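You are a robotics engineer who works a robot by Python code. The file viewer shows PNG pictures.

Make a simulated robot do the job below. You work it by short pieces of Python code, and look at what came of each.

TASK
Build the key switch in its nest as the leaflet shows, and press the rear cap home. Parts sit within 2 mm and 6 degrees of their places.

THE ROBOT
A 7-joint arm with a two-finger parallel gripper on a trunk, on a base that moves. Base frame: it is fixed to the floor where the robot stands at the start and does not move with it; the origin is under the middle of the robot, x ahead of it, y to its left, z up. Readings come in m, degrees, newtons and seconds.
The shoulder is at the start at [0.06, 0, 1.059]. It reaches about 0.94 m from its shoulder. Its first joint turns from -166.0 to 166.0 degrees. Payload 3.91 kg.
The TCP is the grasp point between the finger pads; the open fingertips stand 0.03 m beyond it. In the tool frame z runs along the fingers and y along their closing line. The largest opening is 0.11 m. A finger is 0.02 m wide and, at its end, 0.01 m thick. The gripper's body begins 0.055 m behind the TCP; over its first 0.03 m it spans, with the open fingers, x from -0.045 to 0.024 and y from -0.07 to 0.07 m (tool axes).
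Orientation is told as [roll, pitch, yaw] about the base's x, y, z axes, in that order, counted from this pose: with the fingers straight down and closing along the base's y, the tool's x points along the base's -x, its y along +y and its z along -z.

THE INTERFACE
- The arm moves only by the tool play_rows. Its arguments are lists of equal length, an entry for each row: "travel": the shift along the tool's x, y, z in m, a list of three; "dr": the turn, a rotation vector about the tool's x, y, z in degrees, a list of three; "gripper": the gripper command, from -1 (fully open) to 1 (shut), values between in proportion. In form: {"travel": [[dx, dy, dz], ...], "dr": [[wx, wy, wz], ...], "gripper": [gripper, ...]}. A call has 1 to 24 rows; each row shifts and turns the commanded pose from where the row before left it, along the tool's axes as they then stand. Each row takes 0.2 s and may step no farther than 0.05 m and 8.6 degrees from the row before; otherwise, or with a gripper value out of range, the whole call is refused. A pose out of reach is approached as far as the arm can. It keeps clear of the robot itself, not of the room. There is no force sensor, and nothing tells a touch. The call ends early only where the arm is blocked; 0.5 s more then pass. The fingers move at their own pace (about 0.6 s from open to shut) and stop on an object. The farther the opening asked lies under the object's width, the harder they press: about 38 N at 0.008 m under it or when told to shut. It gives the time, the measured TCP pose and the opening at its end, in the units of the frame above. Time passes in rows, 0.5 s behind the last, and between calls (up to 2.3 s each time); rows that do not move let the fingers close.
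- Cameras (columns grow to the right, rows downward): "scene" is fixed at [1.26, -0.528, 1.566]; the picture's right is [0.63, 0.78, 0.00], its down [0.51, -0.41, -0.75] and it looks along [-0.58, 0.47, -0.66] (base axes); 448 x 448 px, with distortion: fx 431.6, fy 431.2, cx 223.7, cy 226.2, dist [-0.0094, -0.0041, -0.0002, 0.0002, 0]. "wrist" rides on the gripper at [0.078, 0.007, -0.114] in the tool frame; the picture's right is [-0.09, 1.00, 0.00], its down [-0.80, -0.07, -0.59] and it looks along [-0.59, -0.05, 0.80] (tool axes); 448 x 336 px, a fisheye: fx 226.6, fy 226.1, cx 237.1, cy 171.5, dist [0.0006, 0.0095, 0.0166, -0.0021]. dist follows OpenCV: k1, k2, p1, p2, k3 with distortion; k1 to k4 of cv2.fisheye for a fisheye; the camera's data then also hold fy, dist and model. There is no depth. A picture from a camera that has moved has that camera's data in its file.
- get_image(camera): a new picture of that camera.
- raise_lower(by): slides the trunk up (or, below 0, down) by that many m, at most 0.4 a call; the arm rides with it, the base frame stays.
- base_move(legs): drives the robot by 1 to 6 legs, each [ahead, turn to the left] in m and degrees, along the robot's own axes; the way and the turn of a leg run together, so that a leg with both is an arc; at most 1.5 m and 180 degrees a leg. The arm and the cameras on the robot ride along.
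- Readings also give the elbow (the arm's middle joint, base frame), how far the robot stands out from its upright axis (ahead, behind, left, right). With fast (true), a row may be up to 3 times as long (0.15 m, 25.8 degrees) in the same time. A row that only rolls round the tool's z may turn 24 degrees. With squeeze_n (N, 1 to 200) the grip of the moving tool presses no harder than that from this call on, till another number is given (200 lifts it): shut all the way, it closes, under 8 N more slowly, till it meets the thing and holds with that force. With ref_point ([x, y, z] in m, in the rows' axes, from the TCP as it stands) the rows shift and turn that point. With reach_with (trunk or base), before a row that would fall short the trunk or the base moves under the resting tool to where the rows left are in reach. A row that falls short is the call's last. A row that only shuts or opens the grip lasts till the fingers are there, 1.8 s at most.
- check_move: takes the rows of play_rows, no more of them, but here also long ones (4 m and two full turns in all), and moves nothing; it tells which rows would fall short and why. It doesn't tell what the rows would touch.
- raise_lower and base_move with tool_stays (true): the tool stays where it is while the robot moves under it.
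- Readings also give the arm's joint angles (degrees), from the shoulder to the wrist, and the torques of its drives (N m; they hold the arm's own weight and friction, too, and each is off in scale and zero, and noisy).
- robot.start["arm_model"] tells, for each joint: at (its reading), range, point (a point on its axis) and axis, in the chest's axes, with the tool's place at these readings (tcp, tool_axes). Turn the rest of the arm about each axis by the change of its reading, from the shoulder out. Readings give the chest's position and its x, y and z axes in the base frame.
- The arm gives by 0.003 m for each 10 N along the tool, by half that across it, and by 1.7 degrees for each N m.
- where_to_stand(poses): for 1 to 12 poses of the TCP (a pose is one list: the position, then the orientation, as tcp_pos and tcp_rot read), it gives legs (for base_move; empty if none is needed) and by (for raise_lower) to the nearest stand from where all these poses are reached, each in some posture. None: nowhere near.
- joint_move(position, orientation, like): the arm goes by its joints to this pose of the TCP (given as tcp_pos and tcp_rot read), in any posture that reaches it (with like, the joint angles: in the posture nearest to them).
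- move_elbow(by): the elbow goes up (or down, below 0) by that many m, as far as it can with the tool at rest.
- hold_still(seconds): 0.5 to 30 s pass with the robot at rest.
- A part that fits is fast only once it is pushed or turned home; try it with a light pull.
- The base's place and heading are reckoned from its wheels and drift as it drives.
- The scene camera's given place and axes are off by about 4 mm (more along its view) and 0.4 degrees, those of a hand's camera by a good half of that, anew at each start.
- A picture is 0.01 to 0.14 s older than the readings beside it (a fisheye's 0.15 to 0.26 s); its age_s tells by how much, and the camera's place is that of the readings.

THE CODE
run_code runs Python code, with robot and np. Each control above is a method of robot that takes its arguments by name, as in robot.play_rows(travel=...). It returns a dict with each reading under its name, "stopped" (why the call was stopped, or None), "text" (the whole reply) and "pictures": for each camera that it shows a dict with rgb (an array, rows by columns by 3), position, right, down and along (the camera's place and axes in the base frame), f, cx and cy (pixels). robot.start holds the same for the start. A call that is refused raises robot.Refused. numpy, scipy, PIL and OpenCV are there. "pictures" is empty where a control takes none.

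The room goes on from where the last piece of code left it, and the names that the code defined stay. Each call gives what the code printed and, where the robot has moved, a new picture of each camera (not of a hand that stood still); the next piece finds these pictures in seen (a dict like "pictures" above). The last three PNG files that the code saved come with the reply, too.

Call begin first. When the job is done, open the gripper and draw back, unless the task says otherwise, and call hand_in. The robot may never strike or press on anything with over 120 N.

Request:
begin()

```text
The code runs in /workdir/runs/start0.
time: 0.0
tcp_pos: [0.2584, -0.2359, 1.1342]
tcp_rot: [0.0, 0.0, 0.0]
width: 0.1101
joint angles: [10.3, -12.5, -33.9, 122.6, -7.5, 67.9, -40.8]
joint torques: [-0.3, -3.4, 2.03, -7.29, -0.07, 0.01, -0.02]
elbow: [0.0062, -0.0078, 1.4375]
trunk travel left (down, up): [-0.504, 0.106]
robot x, y, heading: [-0.0, 0.0005, 0.1]
stands out: [0.314, 0.25, 0.258, 0.306]
chest position: [-0.0007, -0.0002, 1.0583]
chest axes: [[1.0, 0.0, 0.0], [0.0, 1.0, 0.0], [0.0, 0.0, 1.0]]
at 0 s; pictures: scene, wrist
```

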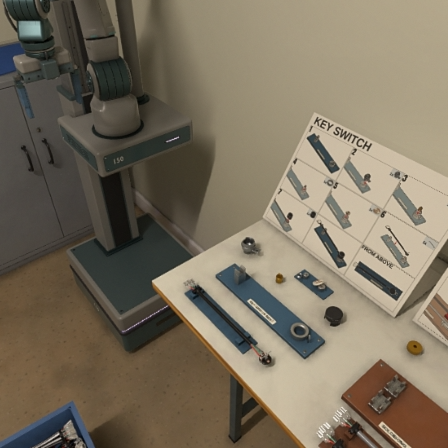

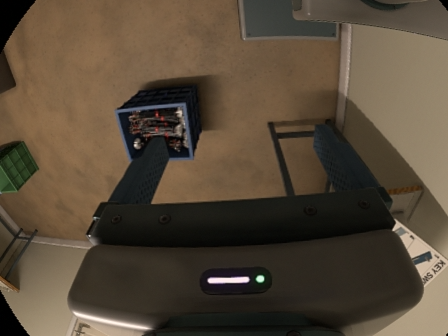

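```python
import cv2, time
from PIL import Image
s=robot.start
print({k:v for k,v in s.items() if k not in('pictures','text')})
for c,p in s['pictures'].items():
    print(c,{k:v for k,v in p.items() if k!='rgb'})
im=s['pictures']['scene']['rgb']
def up(im,box,f,name):
    x0,y0,x1,y1=box
    c=im[y0:y1,x0:x1]
    c=cv2.resize(c,None,fx=f,fy=f,interpolation=cv2.INTER_CUBIC)
    Image.fromarray(c).save(name)
up(im,(250,100,448,320),5,'a.png')
up(im,(150,220,370,390),5,'b.png')
```

```text
{'stopped': None, 'time': 0.0, 'tcp_pos': [0.2584, -0.2359, 1.1342], 'tcp_rot': [0.0, 0.0, 0.0], 'width': 0.1101, 'joint angles': [10.3, -12.5, -33.9, 122.6, -7.5, 67.9, -40.8], 'joint torques': [-0.3, -3.4, 2.03, -7.29, -0.07, 0.01, -0.02], 'elbow': [0.0062, -0.0078, 1.4375], 'trunk travel left (down, up)': [-0.504, 0.106], 'robot x, y, heading': [-0.0, 0.0005, 0.1], 'stands out': [0.314, 0.25, 0.258, 0.306], 'chest position': [-0.0007, -0.0002, 1.0583], 'chest axes': [[1.0, 0.0, 0.0], [0.0, 1.0, 0.0], [0.0, 0.0, 1.0]], 'arm_model': {'at': [10.34, -12.45, -33.92, 122.62, -7.46, 67.93, -40.81], 'range': [[-164.0, 164.0], [-84.0, 118.0], [-147.0, 147.0], [2.0, 147.0], [-164.0, 164.0], [-115.0, 115.0], [-172.0, 172.0]], 'point': [[0.06, 0.0, -0.1599], [0.06, 0.0, 0.0001], [0.0358, 0.0044, 0.1114], [0.0058, -0.0116, 0.3779], [0.0918, -0.0923, 0.3705], [0.2587, -0.2365, 0.2811], [0.2587, -0.2365, 0.2111]], 'axis': [[0.0, 0.0, -1.0], [0.1795, 0.9838, 0.0], [-0.2121, 0.0387, 0.9765], [0.6851, 0.7185, 0.1203], [0.7013, -0.6058, -0.3757], [0.6537, 0.7568, 0.0], [0.0, 0.0, -1.0]], 'slides': [False, False, False, False, False, False, False], 'tcp': [0.2587, -0.2365, 0.0761], 'tool_axes': [[-1.0, 0.0001, 0.0], [0.0001, 1.0, 0.0], [0.0, 0.0, -1.0]]}}
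scene {'position': array([ 1.26 , -0.528,  1.566]), 'right': array([0.6293, 0.7772, 0.    ]), 'down': array([ 0.5117, -0.4143, -0.7527]), 'along': array([-0.585 ,  0.4737, -0.6583]), 'f': 431.6, 'cx': 223.7, 'cy': 226.2, 'fy': 431.2, 'dist': array([-0.0094, -0.0041, -0.0002,  0.0002,  0.    ]), 'model': 'radial', 'age_s': 0.049}
wrist {'position': array([ 0.1802, -0.2282,  1.2481]), 'right': array([0.089 , 0.996 , 0.0023]), 'down': array([ 0.8012, -0.0729,  0.594 ]), 'along': array([ 0.5918, -0.051 , -0.8045]), 'f': 226.6, 'cx': 237.1, 'cy': 171.5, 'fy': 226.1, 'dist': array([ 0.0006,  0.0095,  0.0166, -0.0021]), 'model': 'fisheye', 'age_s': 0.192}
at 0 s; pictures: a.png, b.png
```

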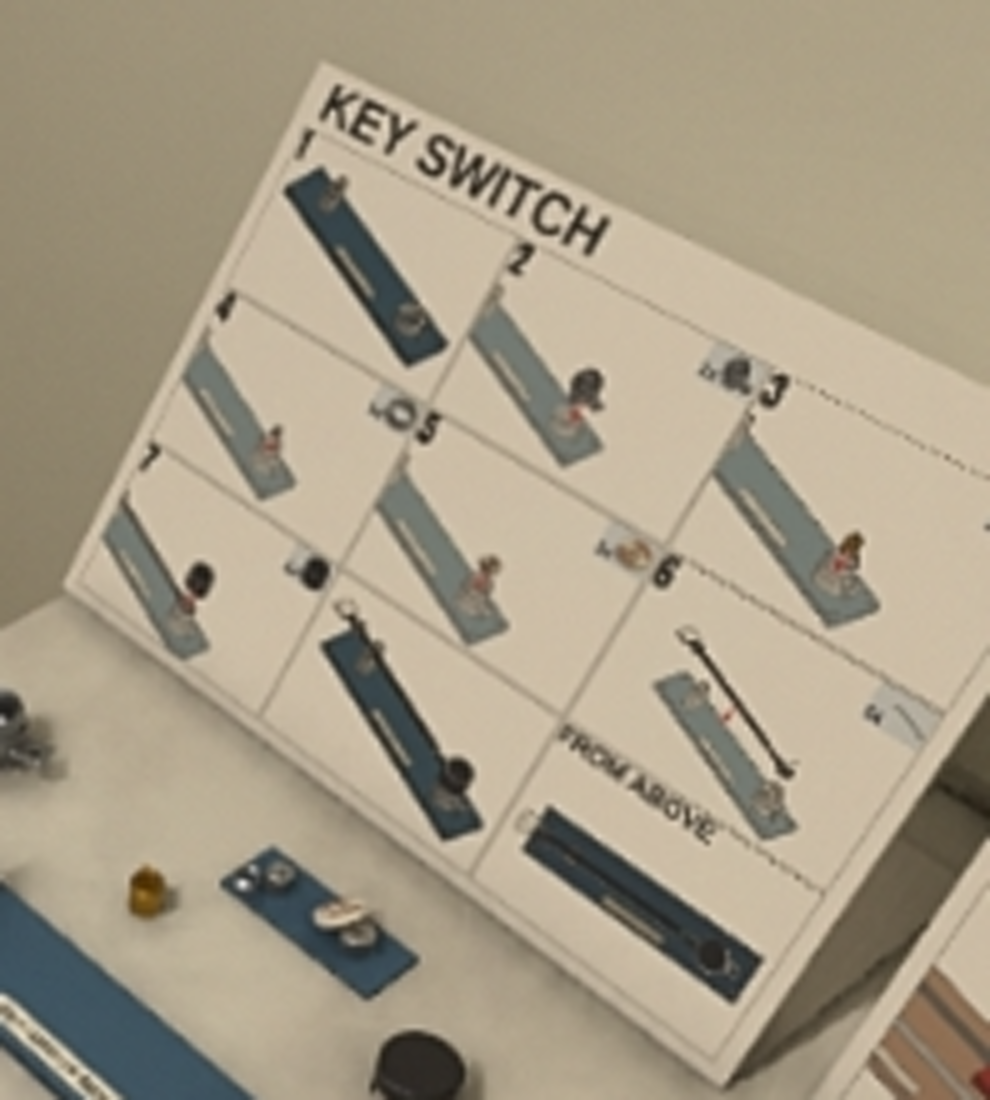

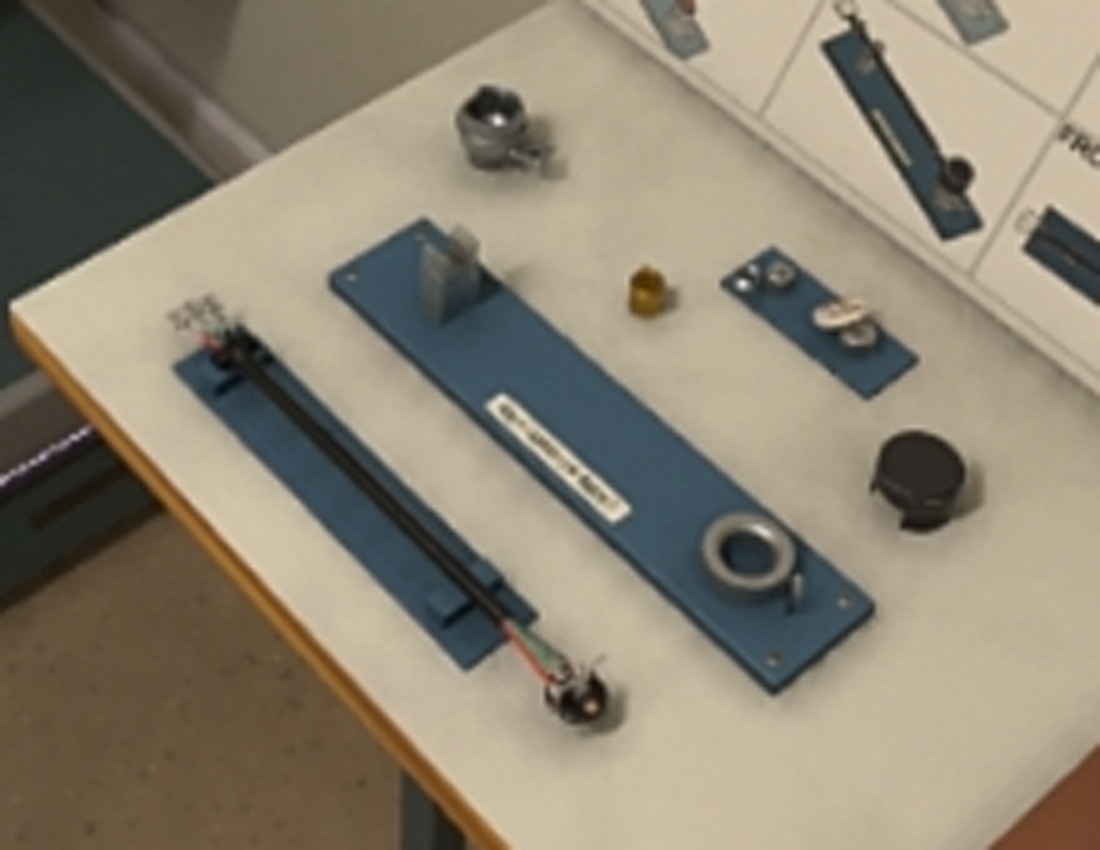

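```python
from scipy.spatial.transform import Rotation as Rot
def Kof(p): return np.array([[p['f'],0,p['cx']],[0,p.get('fy',p['f']),p['cy']],[0,0,1.]])
def Rof(p): return np.array([p['right'],p['down'],p['along']]).T
def ray(p,uv):
    uv=np.array(uv,float).reshape(-1,1,2)
    if p['model']=='fisheye': n=cv2.fisheye.undistortPoints(uv,Kof(p),np.array(p['dist'],float))
    else: n=cv2.undistortPoints(uv,Kof(p),np.array(p['dist'],float))
    n=n.reshape(-1,2); d=np.c_[n,np.ones(len(n))]@Rof(p).T
    return d/np.linalg.norm(d,axis=1,keepdims=True)
def onz(p,uv,z):
    d=ray(p,uv); o=np.array(p['position']); return o+d*((z-o[2])/d[:,2])[:,None]
def proj(p,X):
    X=np.array(X,float).reshape(-1,3); c=(X-np.array(p['position']))@Rof(p)
    if p['model']=='fisheye':
        r=np.hypot(c[:,0],c[:,1]); th=np.arctan2(r,c[:,2]); k=p['dist']
        td=th*(1+k[0]*th**2+k[1]*th**4+k[2]*th**6+k[3]*th**8); r=np.maximum(r,1e-12)
        return np.c_[p['f']*td*c[:,0]/r+p['cx'],p['fy']*td*c[:,1]/r+p['cy']]
    u,_=cv2.projectPoints(c,np.zeros(3),np.zeros(3),Kof(p),np.array(p['dist'],float)); return u.reshape(-1,2)
def tri(obs):
    A=np.zeros((3,3));b=np.zeros(3)
    for p,uv in obs:
        d=ray(p,uv)[0];M=np.eye(3)-np.outer(d,d);A+=M;b+=M@np.array(p['position'])
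    X=np.linalg.solve(A,b)
    return X,[np.round(proj(p,X)[0]-np.array(uv),1) for p,uv in obs]
np.set_printoptions(precision=4,suppress=True,linewidth=160)
S0=s['pictures']['scene'];W0=s['pictures']['wrist']
print(tri([(S0,(152,283)),(W0,(421,187))]))
print(tri([(S0,(316,113)),(W0,(447,262))]))
pts={'corner':(152,283),'edge':(305,447),'far':(262,220),'housing':(249,248),'plug':(280,281),'ring':(300,331),'cap':(334,318),'fork':(240,280),'conn':(190,285),'contact':(266,361),'leafL':(263,217),'leafR':(395,317)}
for z in (0.72,0.8,0.88):
    print(z)
    for k,v in pts.items(): print(' ',k,onz(S0,v,z)[0])
print('floor',onz(S0,[(235,441),(130,352),(70,400)],0))
print('crate',onz(W0,[(117,110),(190,103),(193,158),(130,158)],0.25), 'legs',onz(W0,[(270,122),(330,120)],0))
```

```text
(array([ 0.5102, -0.059 ,  0.8741]), [array([ 30.2, -78.9]), array([-96.9,  -2.3])])
(array([0.6396, 0.2665, 1.0772]), [array([-0.,  0.]), array([0., 0.])])
0.72
  corner [ 0.5652 -0.2042  0.72  ]
  edge [ 1.0955 -0.198   0.72  ]
  far [0.559  0.1888 0.72  ]
  housing [0.6255 0.0774 0.72  ]
  plug [0.7687 0.0582 0.72  ]
  ring [ 0.9089 -0.0148  0.72  ]
  cap [0.9346 0.0757 0.72  ]
  fork [ 0.7006 -0.0204  0.72  ]
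  conn [ 0.6326 -0.1317  0.72  ]
  contact [ 0.9163 -0.1302  0.72  ]
  leafL [0.5505 0.2009 0.72  ]
  leafR [1.0252 0.1919 0.72  ]
0.8
  corner [ 0.6309 -0.2349  0.8   ]
  edge [ 1.1111 -0.2292  0.8   ]
  far [0.6253 0.1211 0.8   ]
  housing [0.6855 0.0201 0.8   ]
  plug [0.8152 0.0028 0.8   ]
  ring [ 0.9421 -0.0633  0.8   ]
  cap [0.9653 0.0186 0.8   ]
  fork [ 0.7535 -0.0684  0.8   ]
  conn [ 0.6919 -0.1692  0.8   ]
  contact [ 0.9488 -0.1679  0.8   ]
  leafL [0.6176 0.1319 0.8   ]
  leafR [1.0474 0.1238 0.8   ]
0.88
  corner [ 0.6966 -0.2655  0.88  ]
  edge [ 1.1266 -0.2604  0.88  ]
  far [0.6916 0.0533 0.88  ]
  housing [ 0.7455 -0.0371  0.88  ]
  plug [ 0.8616 -0.0527  0.88  ]
  ring [ 0.9753 -0.1119  0.88  ]
  cap [ 0.9961 -0.0385  0.88  ]
  fork [ 0.8064 -0.1164  0.88  ]
  conn [ 0.7513 -0.2066  0.88  ]
  contact [ 0.9813 -0.2055  0.88  ]
  leafL [0.6847 0.063  0.88  ]
  leafR [1.0696 0.0557 0.88  ]
floor [[ 0.7863 -0.0934  0.    ]
 [ 0.2395 -0.2006  0.    ]
 [ 0.2793 -0.4819  0.    ]]
crate [[ 0.4738 -0.8614  0.25  ]
 [ 0.4999 -0.474   0.25  ]
 [ 0.8042 -0.5168  0.25  ]
 [ 0.765  -0.8853  0.25  ]] legs [[ 0.7468 -0.0773  0.    ]
 [ 0.7509  0.3077  0.    ]]
at 0 s; pictures: none, as the robot has not moved
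```

```python
R0=np.diag([-1.,1,-1])
def RofRot(rpy): return Rot.from_euler('xyz',rpy,degrees=True).as_matrix()@R0
def rpyOf(R): return Rot.from_matrix(R@R0.T).as_euler('xyz',degrees=True)
ST={'r':s,'g':-1.0}
def upd(r):
    if 'tcp_pos' in r: ST['r']=r
    if r.get('stopped'): print('STOPPED:',r['stopped'])
    return r
def cur():
    r=ST['r']; return np.array(r['tcp_pos']),RofRot(r['tcp_rot'])
def rows_to(p0,Ra,p1,Rb,step=0.04,astep=7.5):
    rv=Rot.from_matrix(Ra.T@Rb).as_rotvec()
    n=int(max(1,np.ceil(np.linalg.norm(p1-p0)/step),np.ceil(np.degrees(np.linalg.norm(rv))/astep)))
    T=[];D=[];R=Ra.copy()
    for i in range(n):
        T.append((R.T@((p1-p0)/n)).tolist());D.append(np.degrees(rv/n).tolist());R=R@Rot.from_rotvec(rv/n).as_matrix()
    return T,D
def play(T,D,g=None,**kw):
    if g is not None: ST['g']=g
    for i in range(0,len(T),24):
        r=upd(robot.play_rows(travel=T[i:i+24],dr=D[i:i+24],gripper=[ST['g']]*len(T[i:i+24]),**kw))
        if r['stopped']: break
    return r
def go(p=None,rpy=None,step=0.04,astep=7.5,g=None,**kw):
    p0,Ra=cur()
    p1=p0 if p is None else np.array(p,float)
    Rb=Ra if rpy is None else (RofRot(rpy) if np.ndim(rpy)==1 else rpy)
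    T,D=rows_to(p0,Ra,p1,Rb,step,astep)
    return play(T,D,g,**kw)
def chk(p,rpy):
    p0,Ra=cur();T,D=rows_to(p0,Ra,np.array(p,float),RofRot(rpy),0.1,15)
    return robot.check_move(travel=T,dr=D,gripper=[ST['g']]*len(T))['text']
def show(r=None):
    r=r or ST['r']; print('t',r['time'],'pos',r['tcp_pos'],'rot',r['tcp_rot'],'w',r['width'],'q',r['joint angles'],'tq',r['joint torques'])
PICS={}
def snap(name,cam='wrist'):
    r=robot.get_image(camera=cam);p=r['pictures'][cam];p=dict(p);p['tcp']=cur();PICS[name]=p;return p
print(chk([0.6,-0.1,1.13],[0,0,0]))
r=go([0.6,-0.1,1.13],[0,0,0]);print(r['text'])
p=snap('w1');up(p['rgb'],(0,0,448,336),2.5,'a.png')
```

```text
every row is in reach
time: 2.5
tcp_pos: [0.598, -0.1002, 1.1297]
tcp_rot: [0.0, 0.2, 0.0]
width: 0.1101
joint angles: [-1.7, 26.9, -18.2, 78.4, 8.3, 76.2, -16.6]
joint torques: [-0.22, -17.22, -0.81, -7.53, 0.08, -0.05, -0.06]
elbow: [0.2638, -0.0063, 1.3806]
joints allow a turn about the tool's z of: [220.0, -170.0]
trunk travel left (down, up): [-0.504, 0.106]
robot x, y, heading: [-0.0, 0.0005, 0.1]
stands out: [0.648, 0.25, 0.258, 0.258]
chest position: [-0.0009, -0.0002, 1.0583]
chest axes: [[1.0, 0.0001, 0.0002], [-0.0001, 1.0, 0.0], [-0.0002, 0.0, 1.0]]
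at 2 s; pictures: scene, wrist, a.png
```

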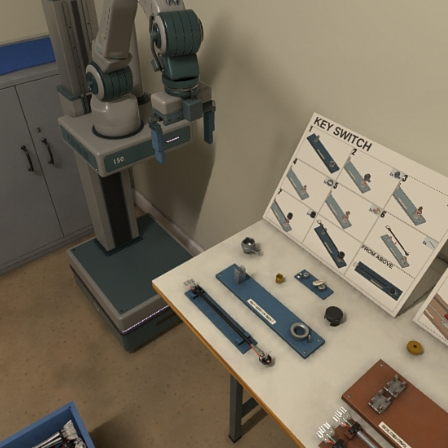

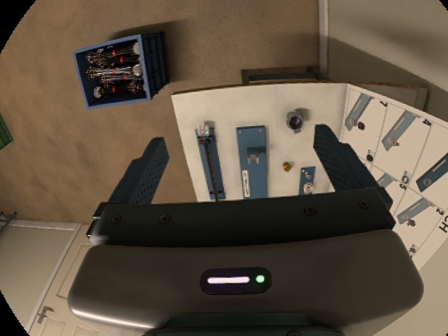

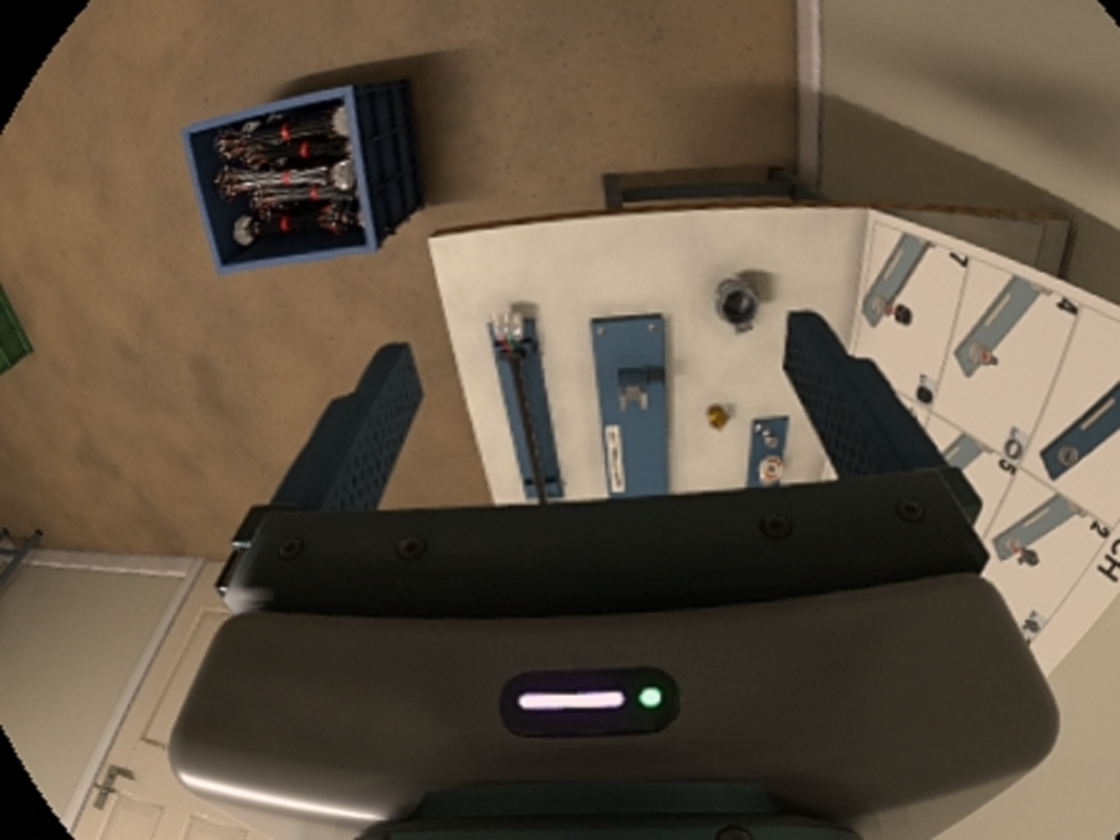

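```python
W1=PICS['w1']
print('corner',tri([(S0,(152,281)),(W1,(429/2.5-.3,239/2.5-.3))]))
print('leafL',tri([(S0,(262.6,217)),(W1,(868/2.5-.3,210/2.5-.3))]))
print('plate1',tri([(S0,(150+330/5-.4,220+273/5-.4)),(W1,(592/2.5-.3,320/2.5-.3))]))
print('plate2',tri([(S0,(150+424/5-.4,220+218/5-.4)),(W1,(662/2.5-.3,316/2.5-.3))]))
print('plug',tri([(S0,(150+647/5-.4,220+292/5-.4)),(W1,(717/2.5-.3,417/2.5-.3))]))
print('housing',tri([(S0,(150+493/5-.4,220+108/5-.4)),(W1,(736/2.5-.3,302/2.5-.3))]))
```

```text
corner (array([ 0.6365, -0.2355,  0.8124]), [array([ 0.5, -0. ]), array([-0.5, -0.2])])
leafL (array([0.6325, 0.1176, 0.8189]), [array([ 0.7, -0.5]), array([-1. , -0.4])])
plate1 (array([ 0.7189, -0.1122,  0.8216]), [array([ 0.6, -0.2]), array([-0.7, -0.3])])
plate2 (array([ 0.7195, -0.0552,  0.8219]), [array([ 0.8, -0.3]), array([-0.9, -0.4])])
plug (array([ 0.8223, -0.0076,  0.8257]), [array([ 1. , -0.6]), array([-1. , -0.5])])
housing (array([0.7006, 0.0024, 0.8456]), [array([ 0.2, -0.1]), array([-0.2, -0.1])])
at 2 s; pictures: none, as the robot has not moved
```

```python
r=upd(robot.base_move(legs=[[0.22,0]]));print(r['text'])
print(chk([0.85,-0.02,1.05],[40,0,0]))
Rv=Rot.from_euler('x',40,degrees=True).as_matrix()@RofRot([0,0,90])
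print(Rv,rpyOf(Rv))
print(chk([0.85,-0.02,1.05],rpyOf(Rv)))
p=snap('w2');up(p['rgb'],(0,0,448,336),2.5,'a.png')
```

```text
time: 4.4
tcp_pos: [0.8178, -0.1006, 1.1293]
tcp_rot: [0.0, 0.1, -0.1]
width: 0.1101
joint angles: [-1.7, 26.7, -18.2, 78.6, 8.3, 76.0, -16.7]
joint torques: [-0.47, -17.15, -0.42, -8.01, -0.04, 0.02, -0.01]
elbow: [0.4803, -0.0077, 1.3825]
trunk travel left (down, up): [-0.504, 0.106]
robot x, y, heading: [0.22, 0.0031, -0.3]
stands out: [0.647, 0.25, 0.258, 0.258]
chest position: [0.2186, 0.0016, 1.0583]
chest axes: [[1.0, -0.001, -0.0003], [0.001, 1.0, 0.0], [0.0003, 0.0, 1.0]]
every row is in reach
[[-0.     -1.      0.    ]
 [-0.766   0.      0.6428]
 [-0.6428  0.     -0.766 ]] [  0. -40.  90.]
every row is in reach
at 4 s; pictures: scene, wrist, a.png
```

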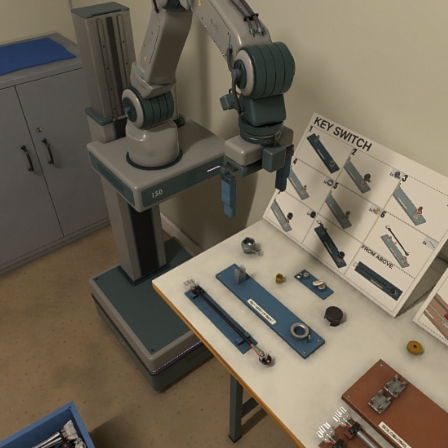

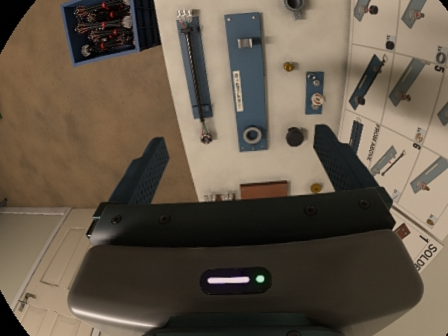

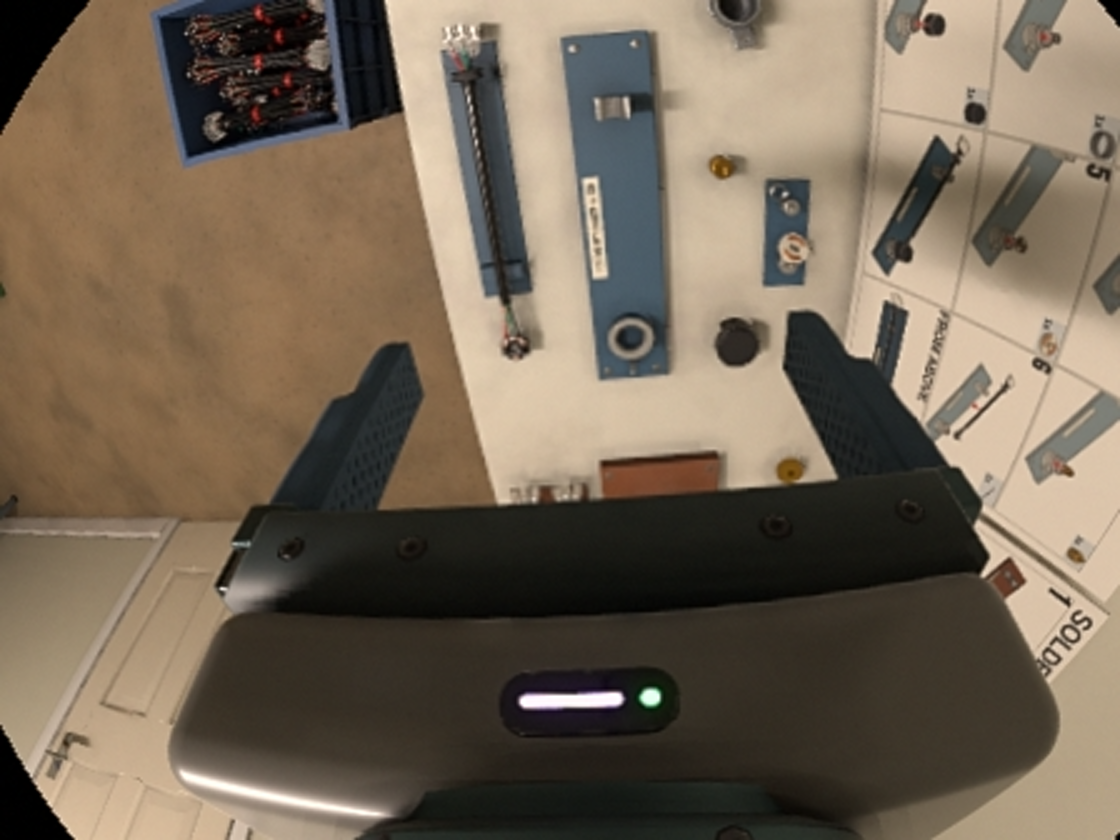

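```python
r=go([0.84,0.02,1.05],Rv);show()
p=snap('l0');up(p['rgb'][::-1,::-1],(0,0,448,336),2.5,'a.png')
def rect(p,o,u,v,w,h,res):
    us=np.arange(0,w,res);vs=np.arange(0,h,res)
    U,V=np.meshgrid(us,vs)
    X=np.array(o)+U[...,None]*np.array(u)+V[...,None]*np.array(v)
    uv=proj(p,X.reshape(-1,3)).reshape(len(vs),len(us),2).astype(np.float32)
    return cv2.remap(p['rgb'],uv[...,0],uv[...,1],cv2.INTER_CUBIC)
```

```text
t 7.5 pos [0.8414, 0.0219, 1.0499] rot [0.3, -40.0, 89.9] w 0.1101 q [20.2, 35.9, 13.5, 84.6, 33.7, 70.9, -113.0] tq [-0.22, -19.35, 2.52, -6.94, 0.63, 0.15, 0.02]
at 7 s; pictures: scene, wrist, a.png
```

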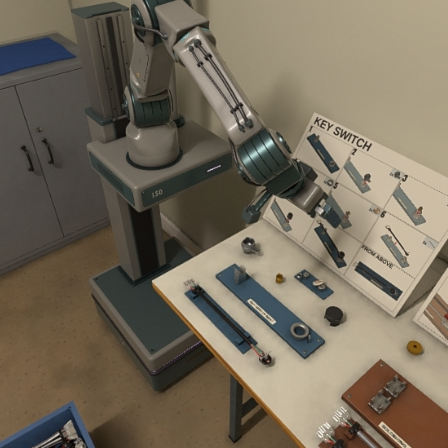

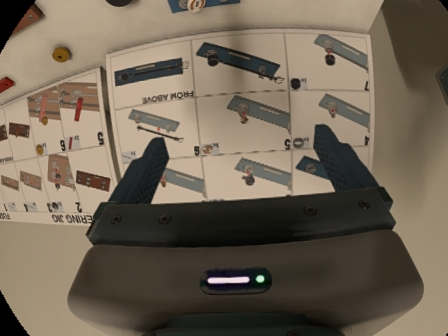

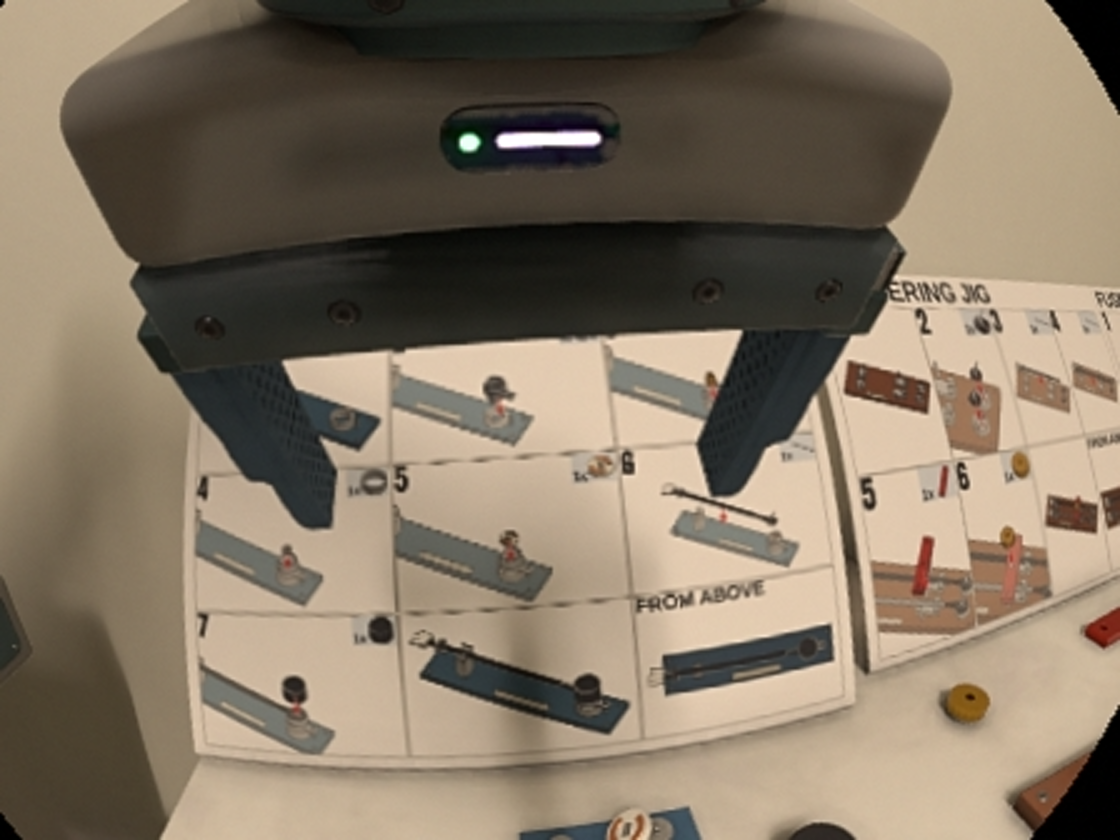

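```python
L0=PICS['l0']
def fl(u,v,f=2.5): return (447-((u+.5)/f-.5),335-((v+.5)/f-.5))
def sa(u,v): return (250+(u+.5)/5-.5,100+(v+.5)/5-.5)
A=[]
for a,b in [((200,754),(63,585)),((855,703),(725,1087)),((397,612),(337,570)),((633,596),(562,715)),((392,466),(415,410)),((619,449),(657,557))]:
    X,e=tri([(L0,fl(*a)),(S0,sa(*b))]);print(X,e);A.append(X)
A=np.array(A);c=A.mean(0);n=np.linalg.svd(A-c)[2][2];n*=-np.sign(n[1]);print(c,n,(A-c)@n)
LN=n;LC=c
LU=np.array([1,0,0.]);LU-=n*(LU@n);LU/=np.linalg.norm(LU);LV=np.cross(n,LU);print(LU,LV)
LO=A[0]-n*((A[0]-c)@n)
print((A-LO)@np.c_[LU,LV])
Image.fromarray(rect(L0,LO+LV*0.31,LU,-LV,0.43,0.32,0.0004)).save('a.png')
```

```text
[0.5646 0.1845 0.7426] [array([-0.1, -1.3]), array([ 0.5, -0.9])]
[1.0499 0.1167 0.8131] [array([-0.5, -2. ]), array([ 1.1, -1.3])]
[0.7686 0.1625 0.9008] [array([-2.4, -3.4]), array([-0.1, -2.5])]
[0.9042 0.1638 0.8994] [array([-1.2, -2.5]), array([ 0.5, -1.8])]
[0.7733 0.192  0.983 ] [array([-2.3, -1.9]), array([-0.7, -1.7])]
[0.9058 0.1993 0.9778] [array([-2.7, -3.5]), array([-0.1, -3.1])]
[0.8277 0.1698 0.8861] [-0.1417 -0.9649  0.2209] [-0.0086  0.0036  0.0186 -0.0021  0.0077 -0.0193]
[ 0.9899 -0.1382  0.0316] [0.     0.2231 0.9748]
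[[ 0.     -0.    ]
 [ 0.492   0.0535]
 [ 0.21    0.1493]
 [ 0.344   0.1482]
 [ 0.2131  0.2359]
 [ 0.3432  0.2325]]
at 7 s; pictures: a.png
```

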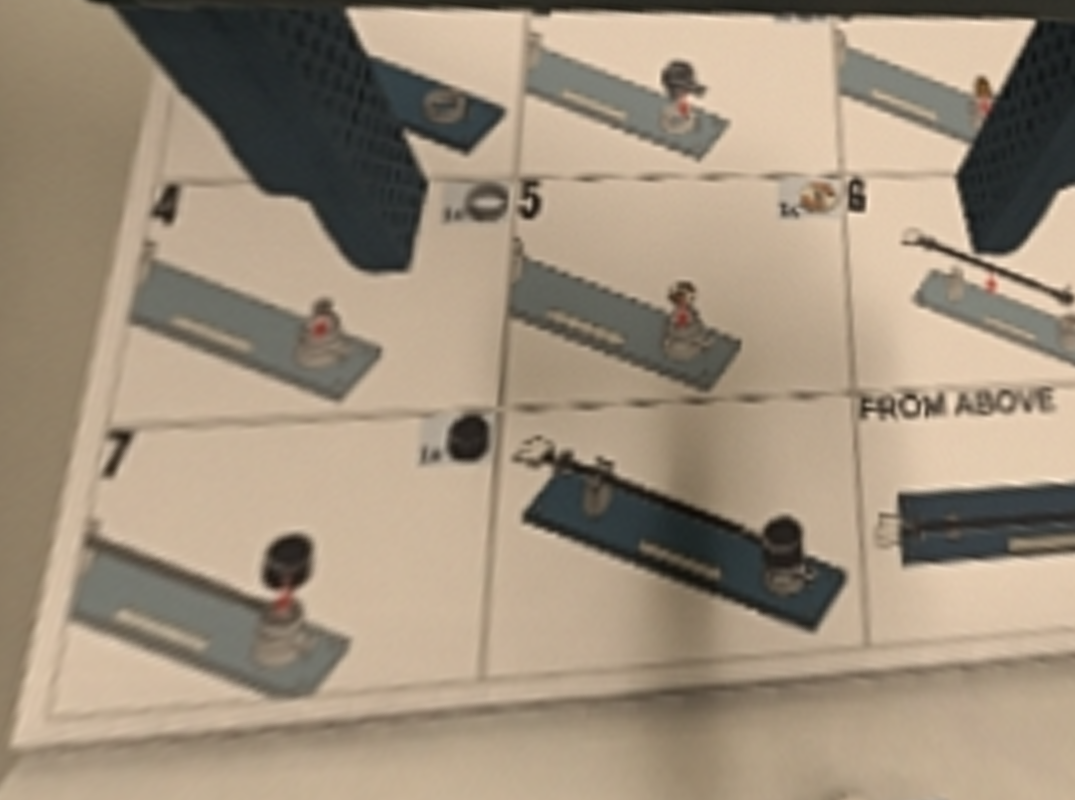

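```python
LO=np.array([0.635,0.117,0.815]);LU=np.array([1.,0,0]);LV=np.array([0,0.5,0.866]);LN=np.array([0,-0.866,0.5])
CAMT=np.array([0.078,0.007,-0.114])
Rl=Rot.from_euler('x',60,degrees=True).as_matrix()@RofRot([0,0,90])
def lpose(u,v): return LO+LU*u+LV*(v+0.055)+LN*0.06
for k,(u,v) in {'2':(0.225,0.232),'3':(0.35,0.232)}.items():
    print(chk(lpose(u,v),rpyOf(Rl)))
def lview(k,u,v):
    go(lpose(u,v),Rl);show();robot.hold_still(seconds=0.5)
    p=snap('l'+k)
    Image.fromarray(rect(p,LO+LU*(u-0.09)+LV*(v+0.06),LU,-LV,0.18,0.12,0.00016)).save('l%s.png'%k)
lview('2',0.215,0.232)
lview('3',0.35,0.232)
```

```text
every row is in reach
every row is in reach
t 8.9 pos [0.8491, 0.2059, 1.0937] rot [-0.2, -60.1, 90.3] w 0.1101 q [13.2, 37.7, 24.3, 85.8, 52.2, 63.6, -111.0] tq [-0.57, -18.45, 4.01, -7.64, 0.86, 0.27, -0.05]
t 11.1 pos [0.984, 0.21, 1.0938] rot [-0.4, -60.1, 90.1] w 0.1101 q [3.2, 62.9, 19.8, 35.3, 43.0, 79.6, -91.6] tq [-0.58, -25.27, 3.46, -7.76, 0.88, 0.0, 0.01]
at 12 s; pictures: scene, wrist, l2.png, l3.png
```

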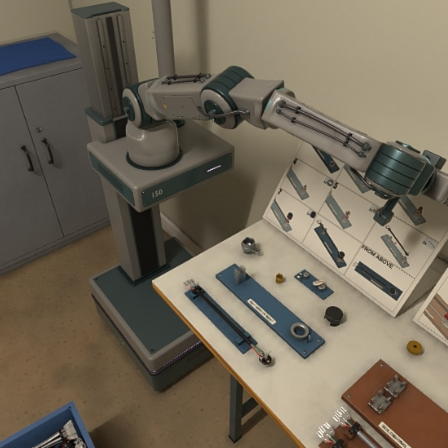

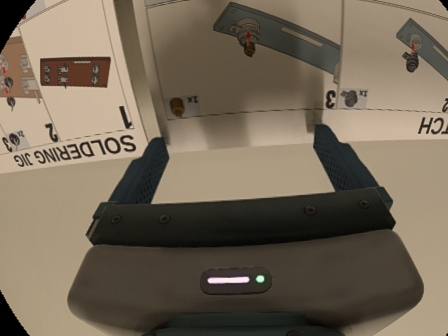

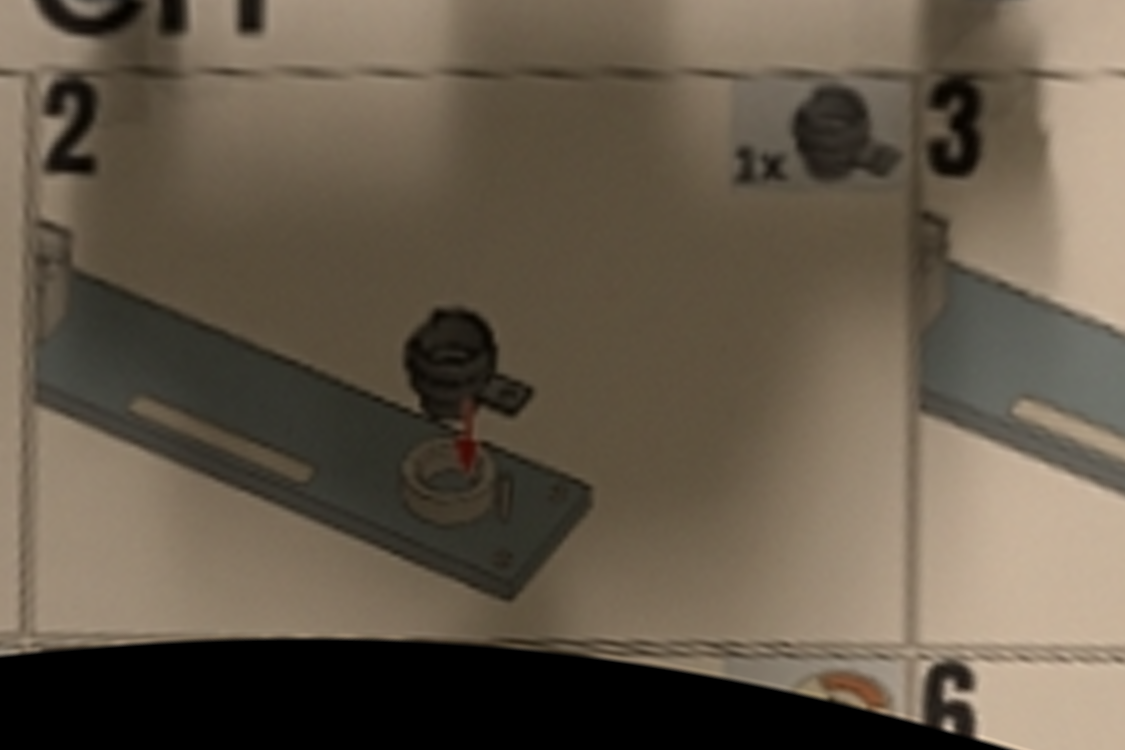

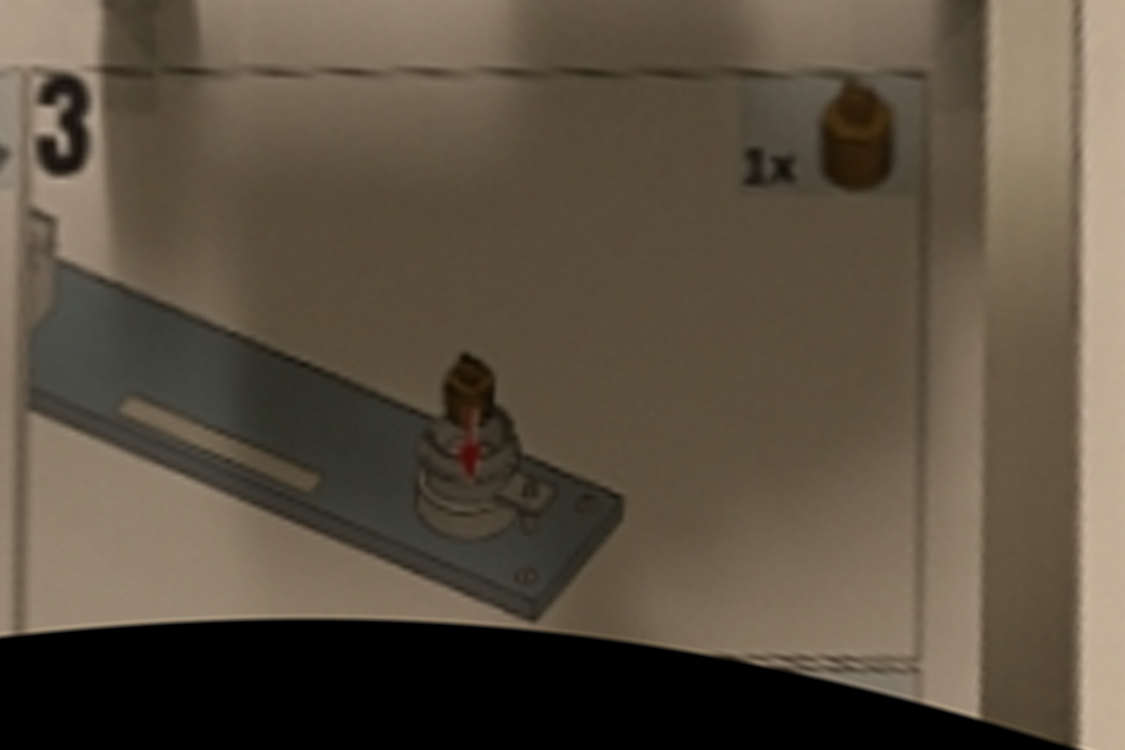

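```python
def lpose(u,v): return LO+LU*u+LV*(v+0.035)+LN*0.06
def enh(im,lo=0.5,hi=99.5):
    a,b=np.percentile(im[im.sum(2)>0],[lo,hi]);return np.clip((im.astype(float)-a)/(b-a)*255,0,255).astype(np.uint8)
def lview(k,u,v):
    go(lpose(u,v),Rl);show();robot.hold_still(seconds=0.5)
    p=snap('l'+k)
    im=rect(p,LO+LU*(u-0.08)+LV*(v+0.055),LU,-LV,0.16,0.11,0.00014)
    Image.fromarray(((im/255.)**0.7*255).astype(np.uint8)).save('l%s.png'%k)
lview('6',0.345,0.142)
lview('5',0.215,0.142)
lview('4',0.08,0.142)
```

```text
t 12.7 pos [0.9815, 0.1523, 1.0002] rot [0.1, -59.7, 90.0] w 0.1101 q [9.4, 66.3, 20.5, 44.6, 42.5, 76.1, -103.5] tq [-0.2, -25.8, 3.98, -7.39, 0.76, 0.12, -0.05]
t 14.4 pos [0.8501, 0.153, 0.9971] rot [-0.2, -59.6, 89.9] w 0.1101 q [18.5, 45.4, 23.9, 89.8, 51.1, 60.9, -122.4] tq [-0.47, -19.56, 4.78, -6.46, 0.68, 0.66, -0.07]
t 16.6 pos [0.7143, 0.1526, 0.9957] rot [0.1, -60.3, 89.7] w 0.1101 q [27.0, 32.1, 28.7, 118.9, 60.6, 54.9, -138.5] tq [-0.76, -14.43, 4.0, -4.99, 0.49, 0.67, -0.02]
at 17 s; pictures: scene, wrist, l6.png, l5.png, l4.png
```

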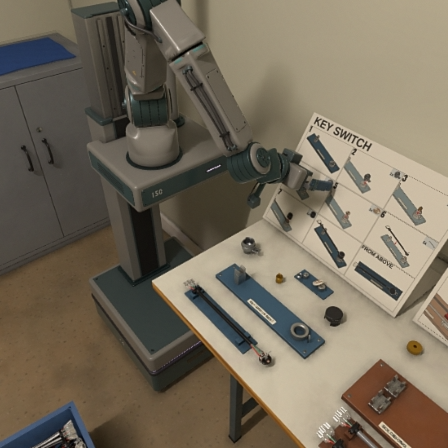

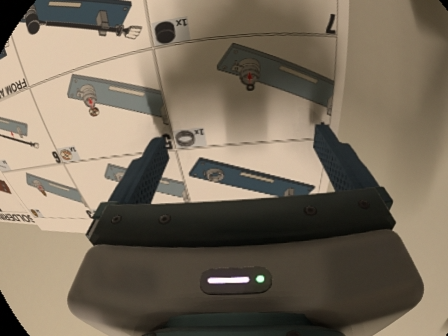

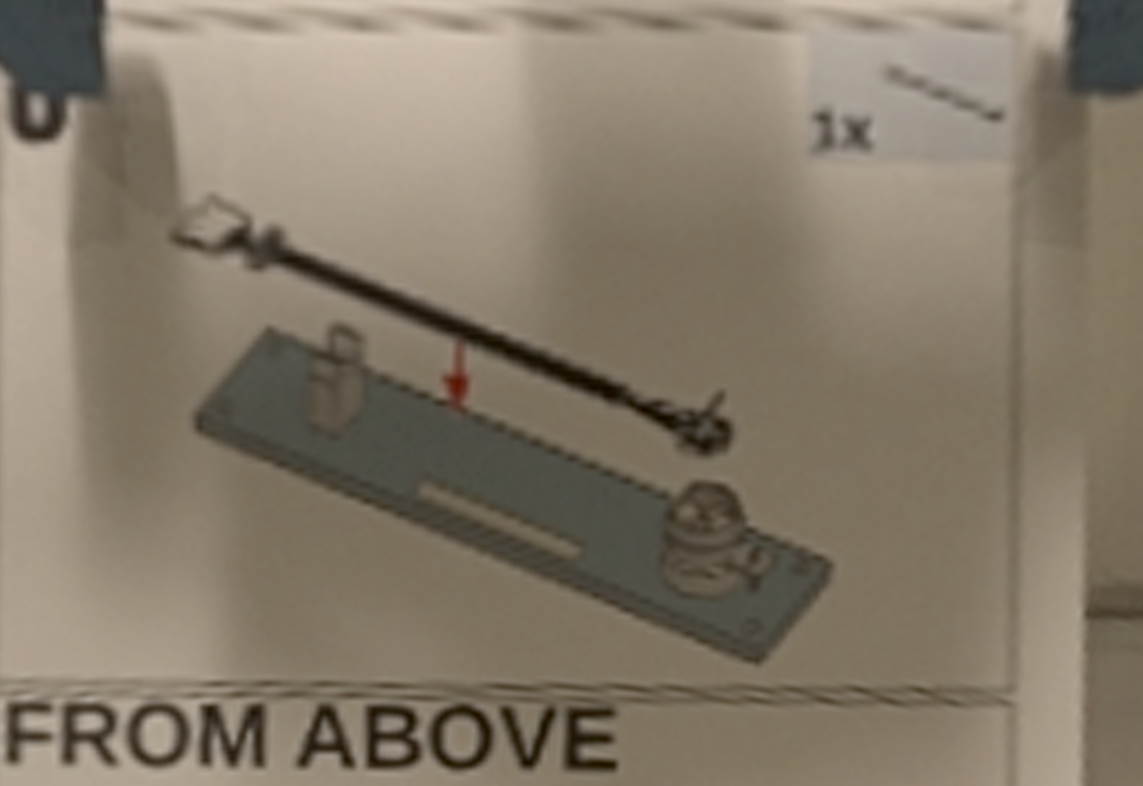

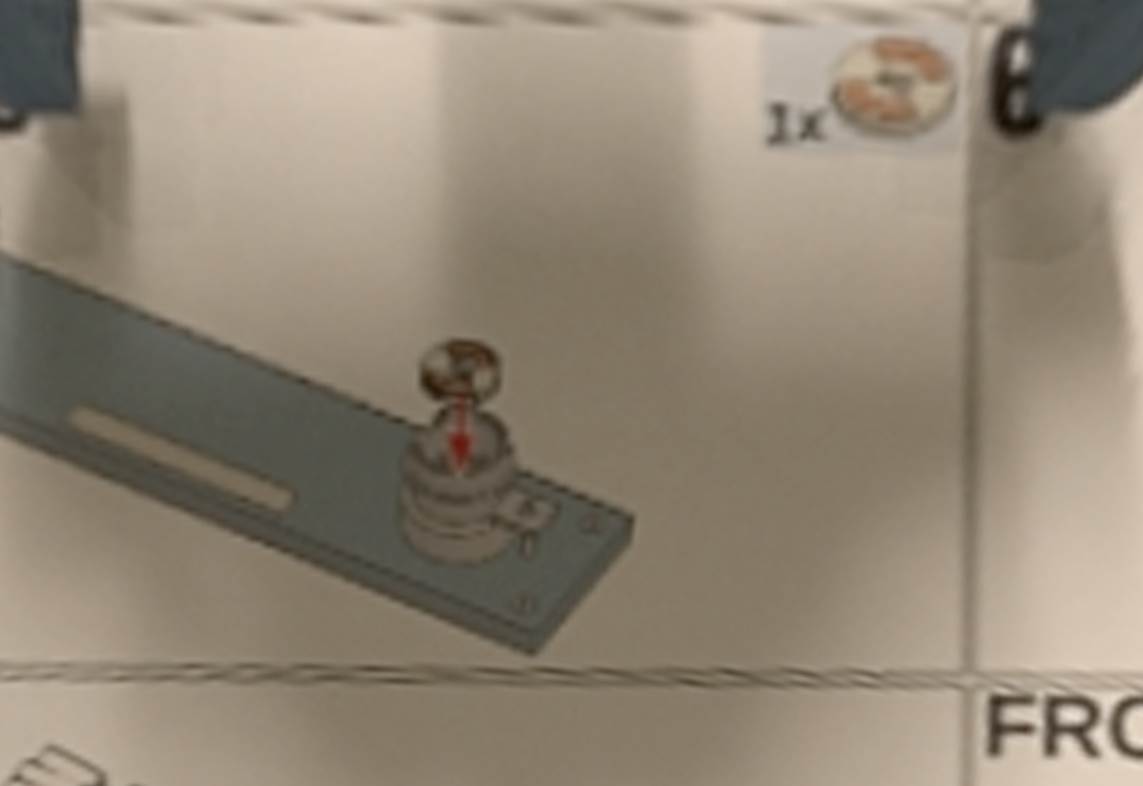

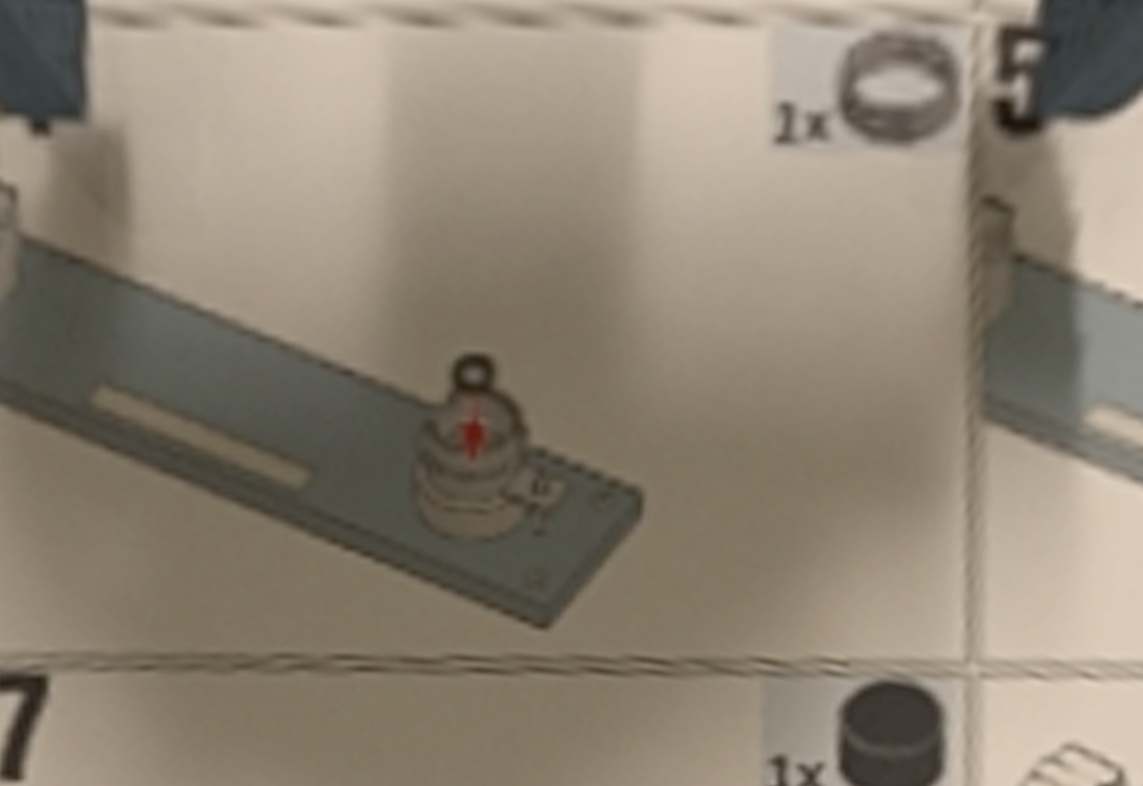

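```python
Rl=Rot.from_euler('x',45,degrees=True).as_matrix()@RofRot([0,0,90])
def lpose(u,v): return LO+LU*u+LV*(v+0.035)+LN*0.065
print(lpose(0.08,0.052),lpose(0.08,0.052)+Rl@CAMT)
lview('7',0.08,0.052)
lview('8',0.215,0.052)
lview('9',0.345,0.052)
```

```text
[0.715  0.1042 0.9228] [ 0.708  -0.0316  0.9483]
t 18.2 pos [0.7159, 0.1054, 0.9244] rot [-0.3, -45.2, 90.7] w 0.1101 q [23.2, 35.0, 21.6, 118.4, 49.6, 45.4, -136.2] tq [-0.63, -16.04, 2.91, -4.79, 0.34, 0.53, -0.04]
t 19.9 pos [0.8476, 0.1024, 0.9217] rot [0.0, -45.2, 90.1] w 0.1101 q [15.0, 47.6, 15.8, 89.8, 41.7, 55.6, -121.8] tq [-0.37, -20.87, 3.62, -6.11, 0.58, 0.37, -0.08]
t 21.7 pos [0.9801, 0.1037, 0.924] rot [0.7, -44.7, 89.7] w 0.1101 q [7.7, 68.4, 12.3, 44.3, 34.6, 74.2, -104.5] tq [-0.67, -26.03, 3.38, -7.22, 0.77, 0.16, -0.06]
at 22 s; pictures: scene, wrist, l7.png, l8.png, l9.png
```

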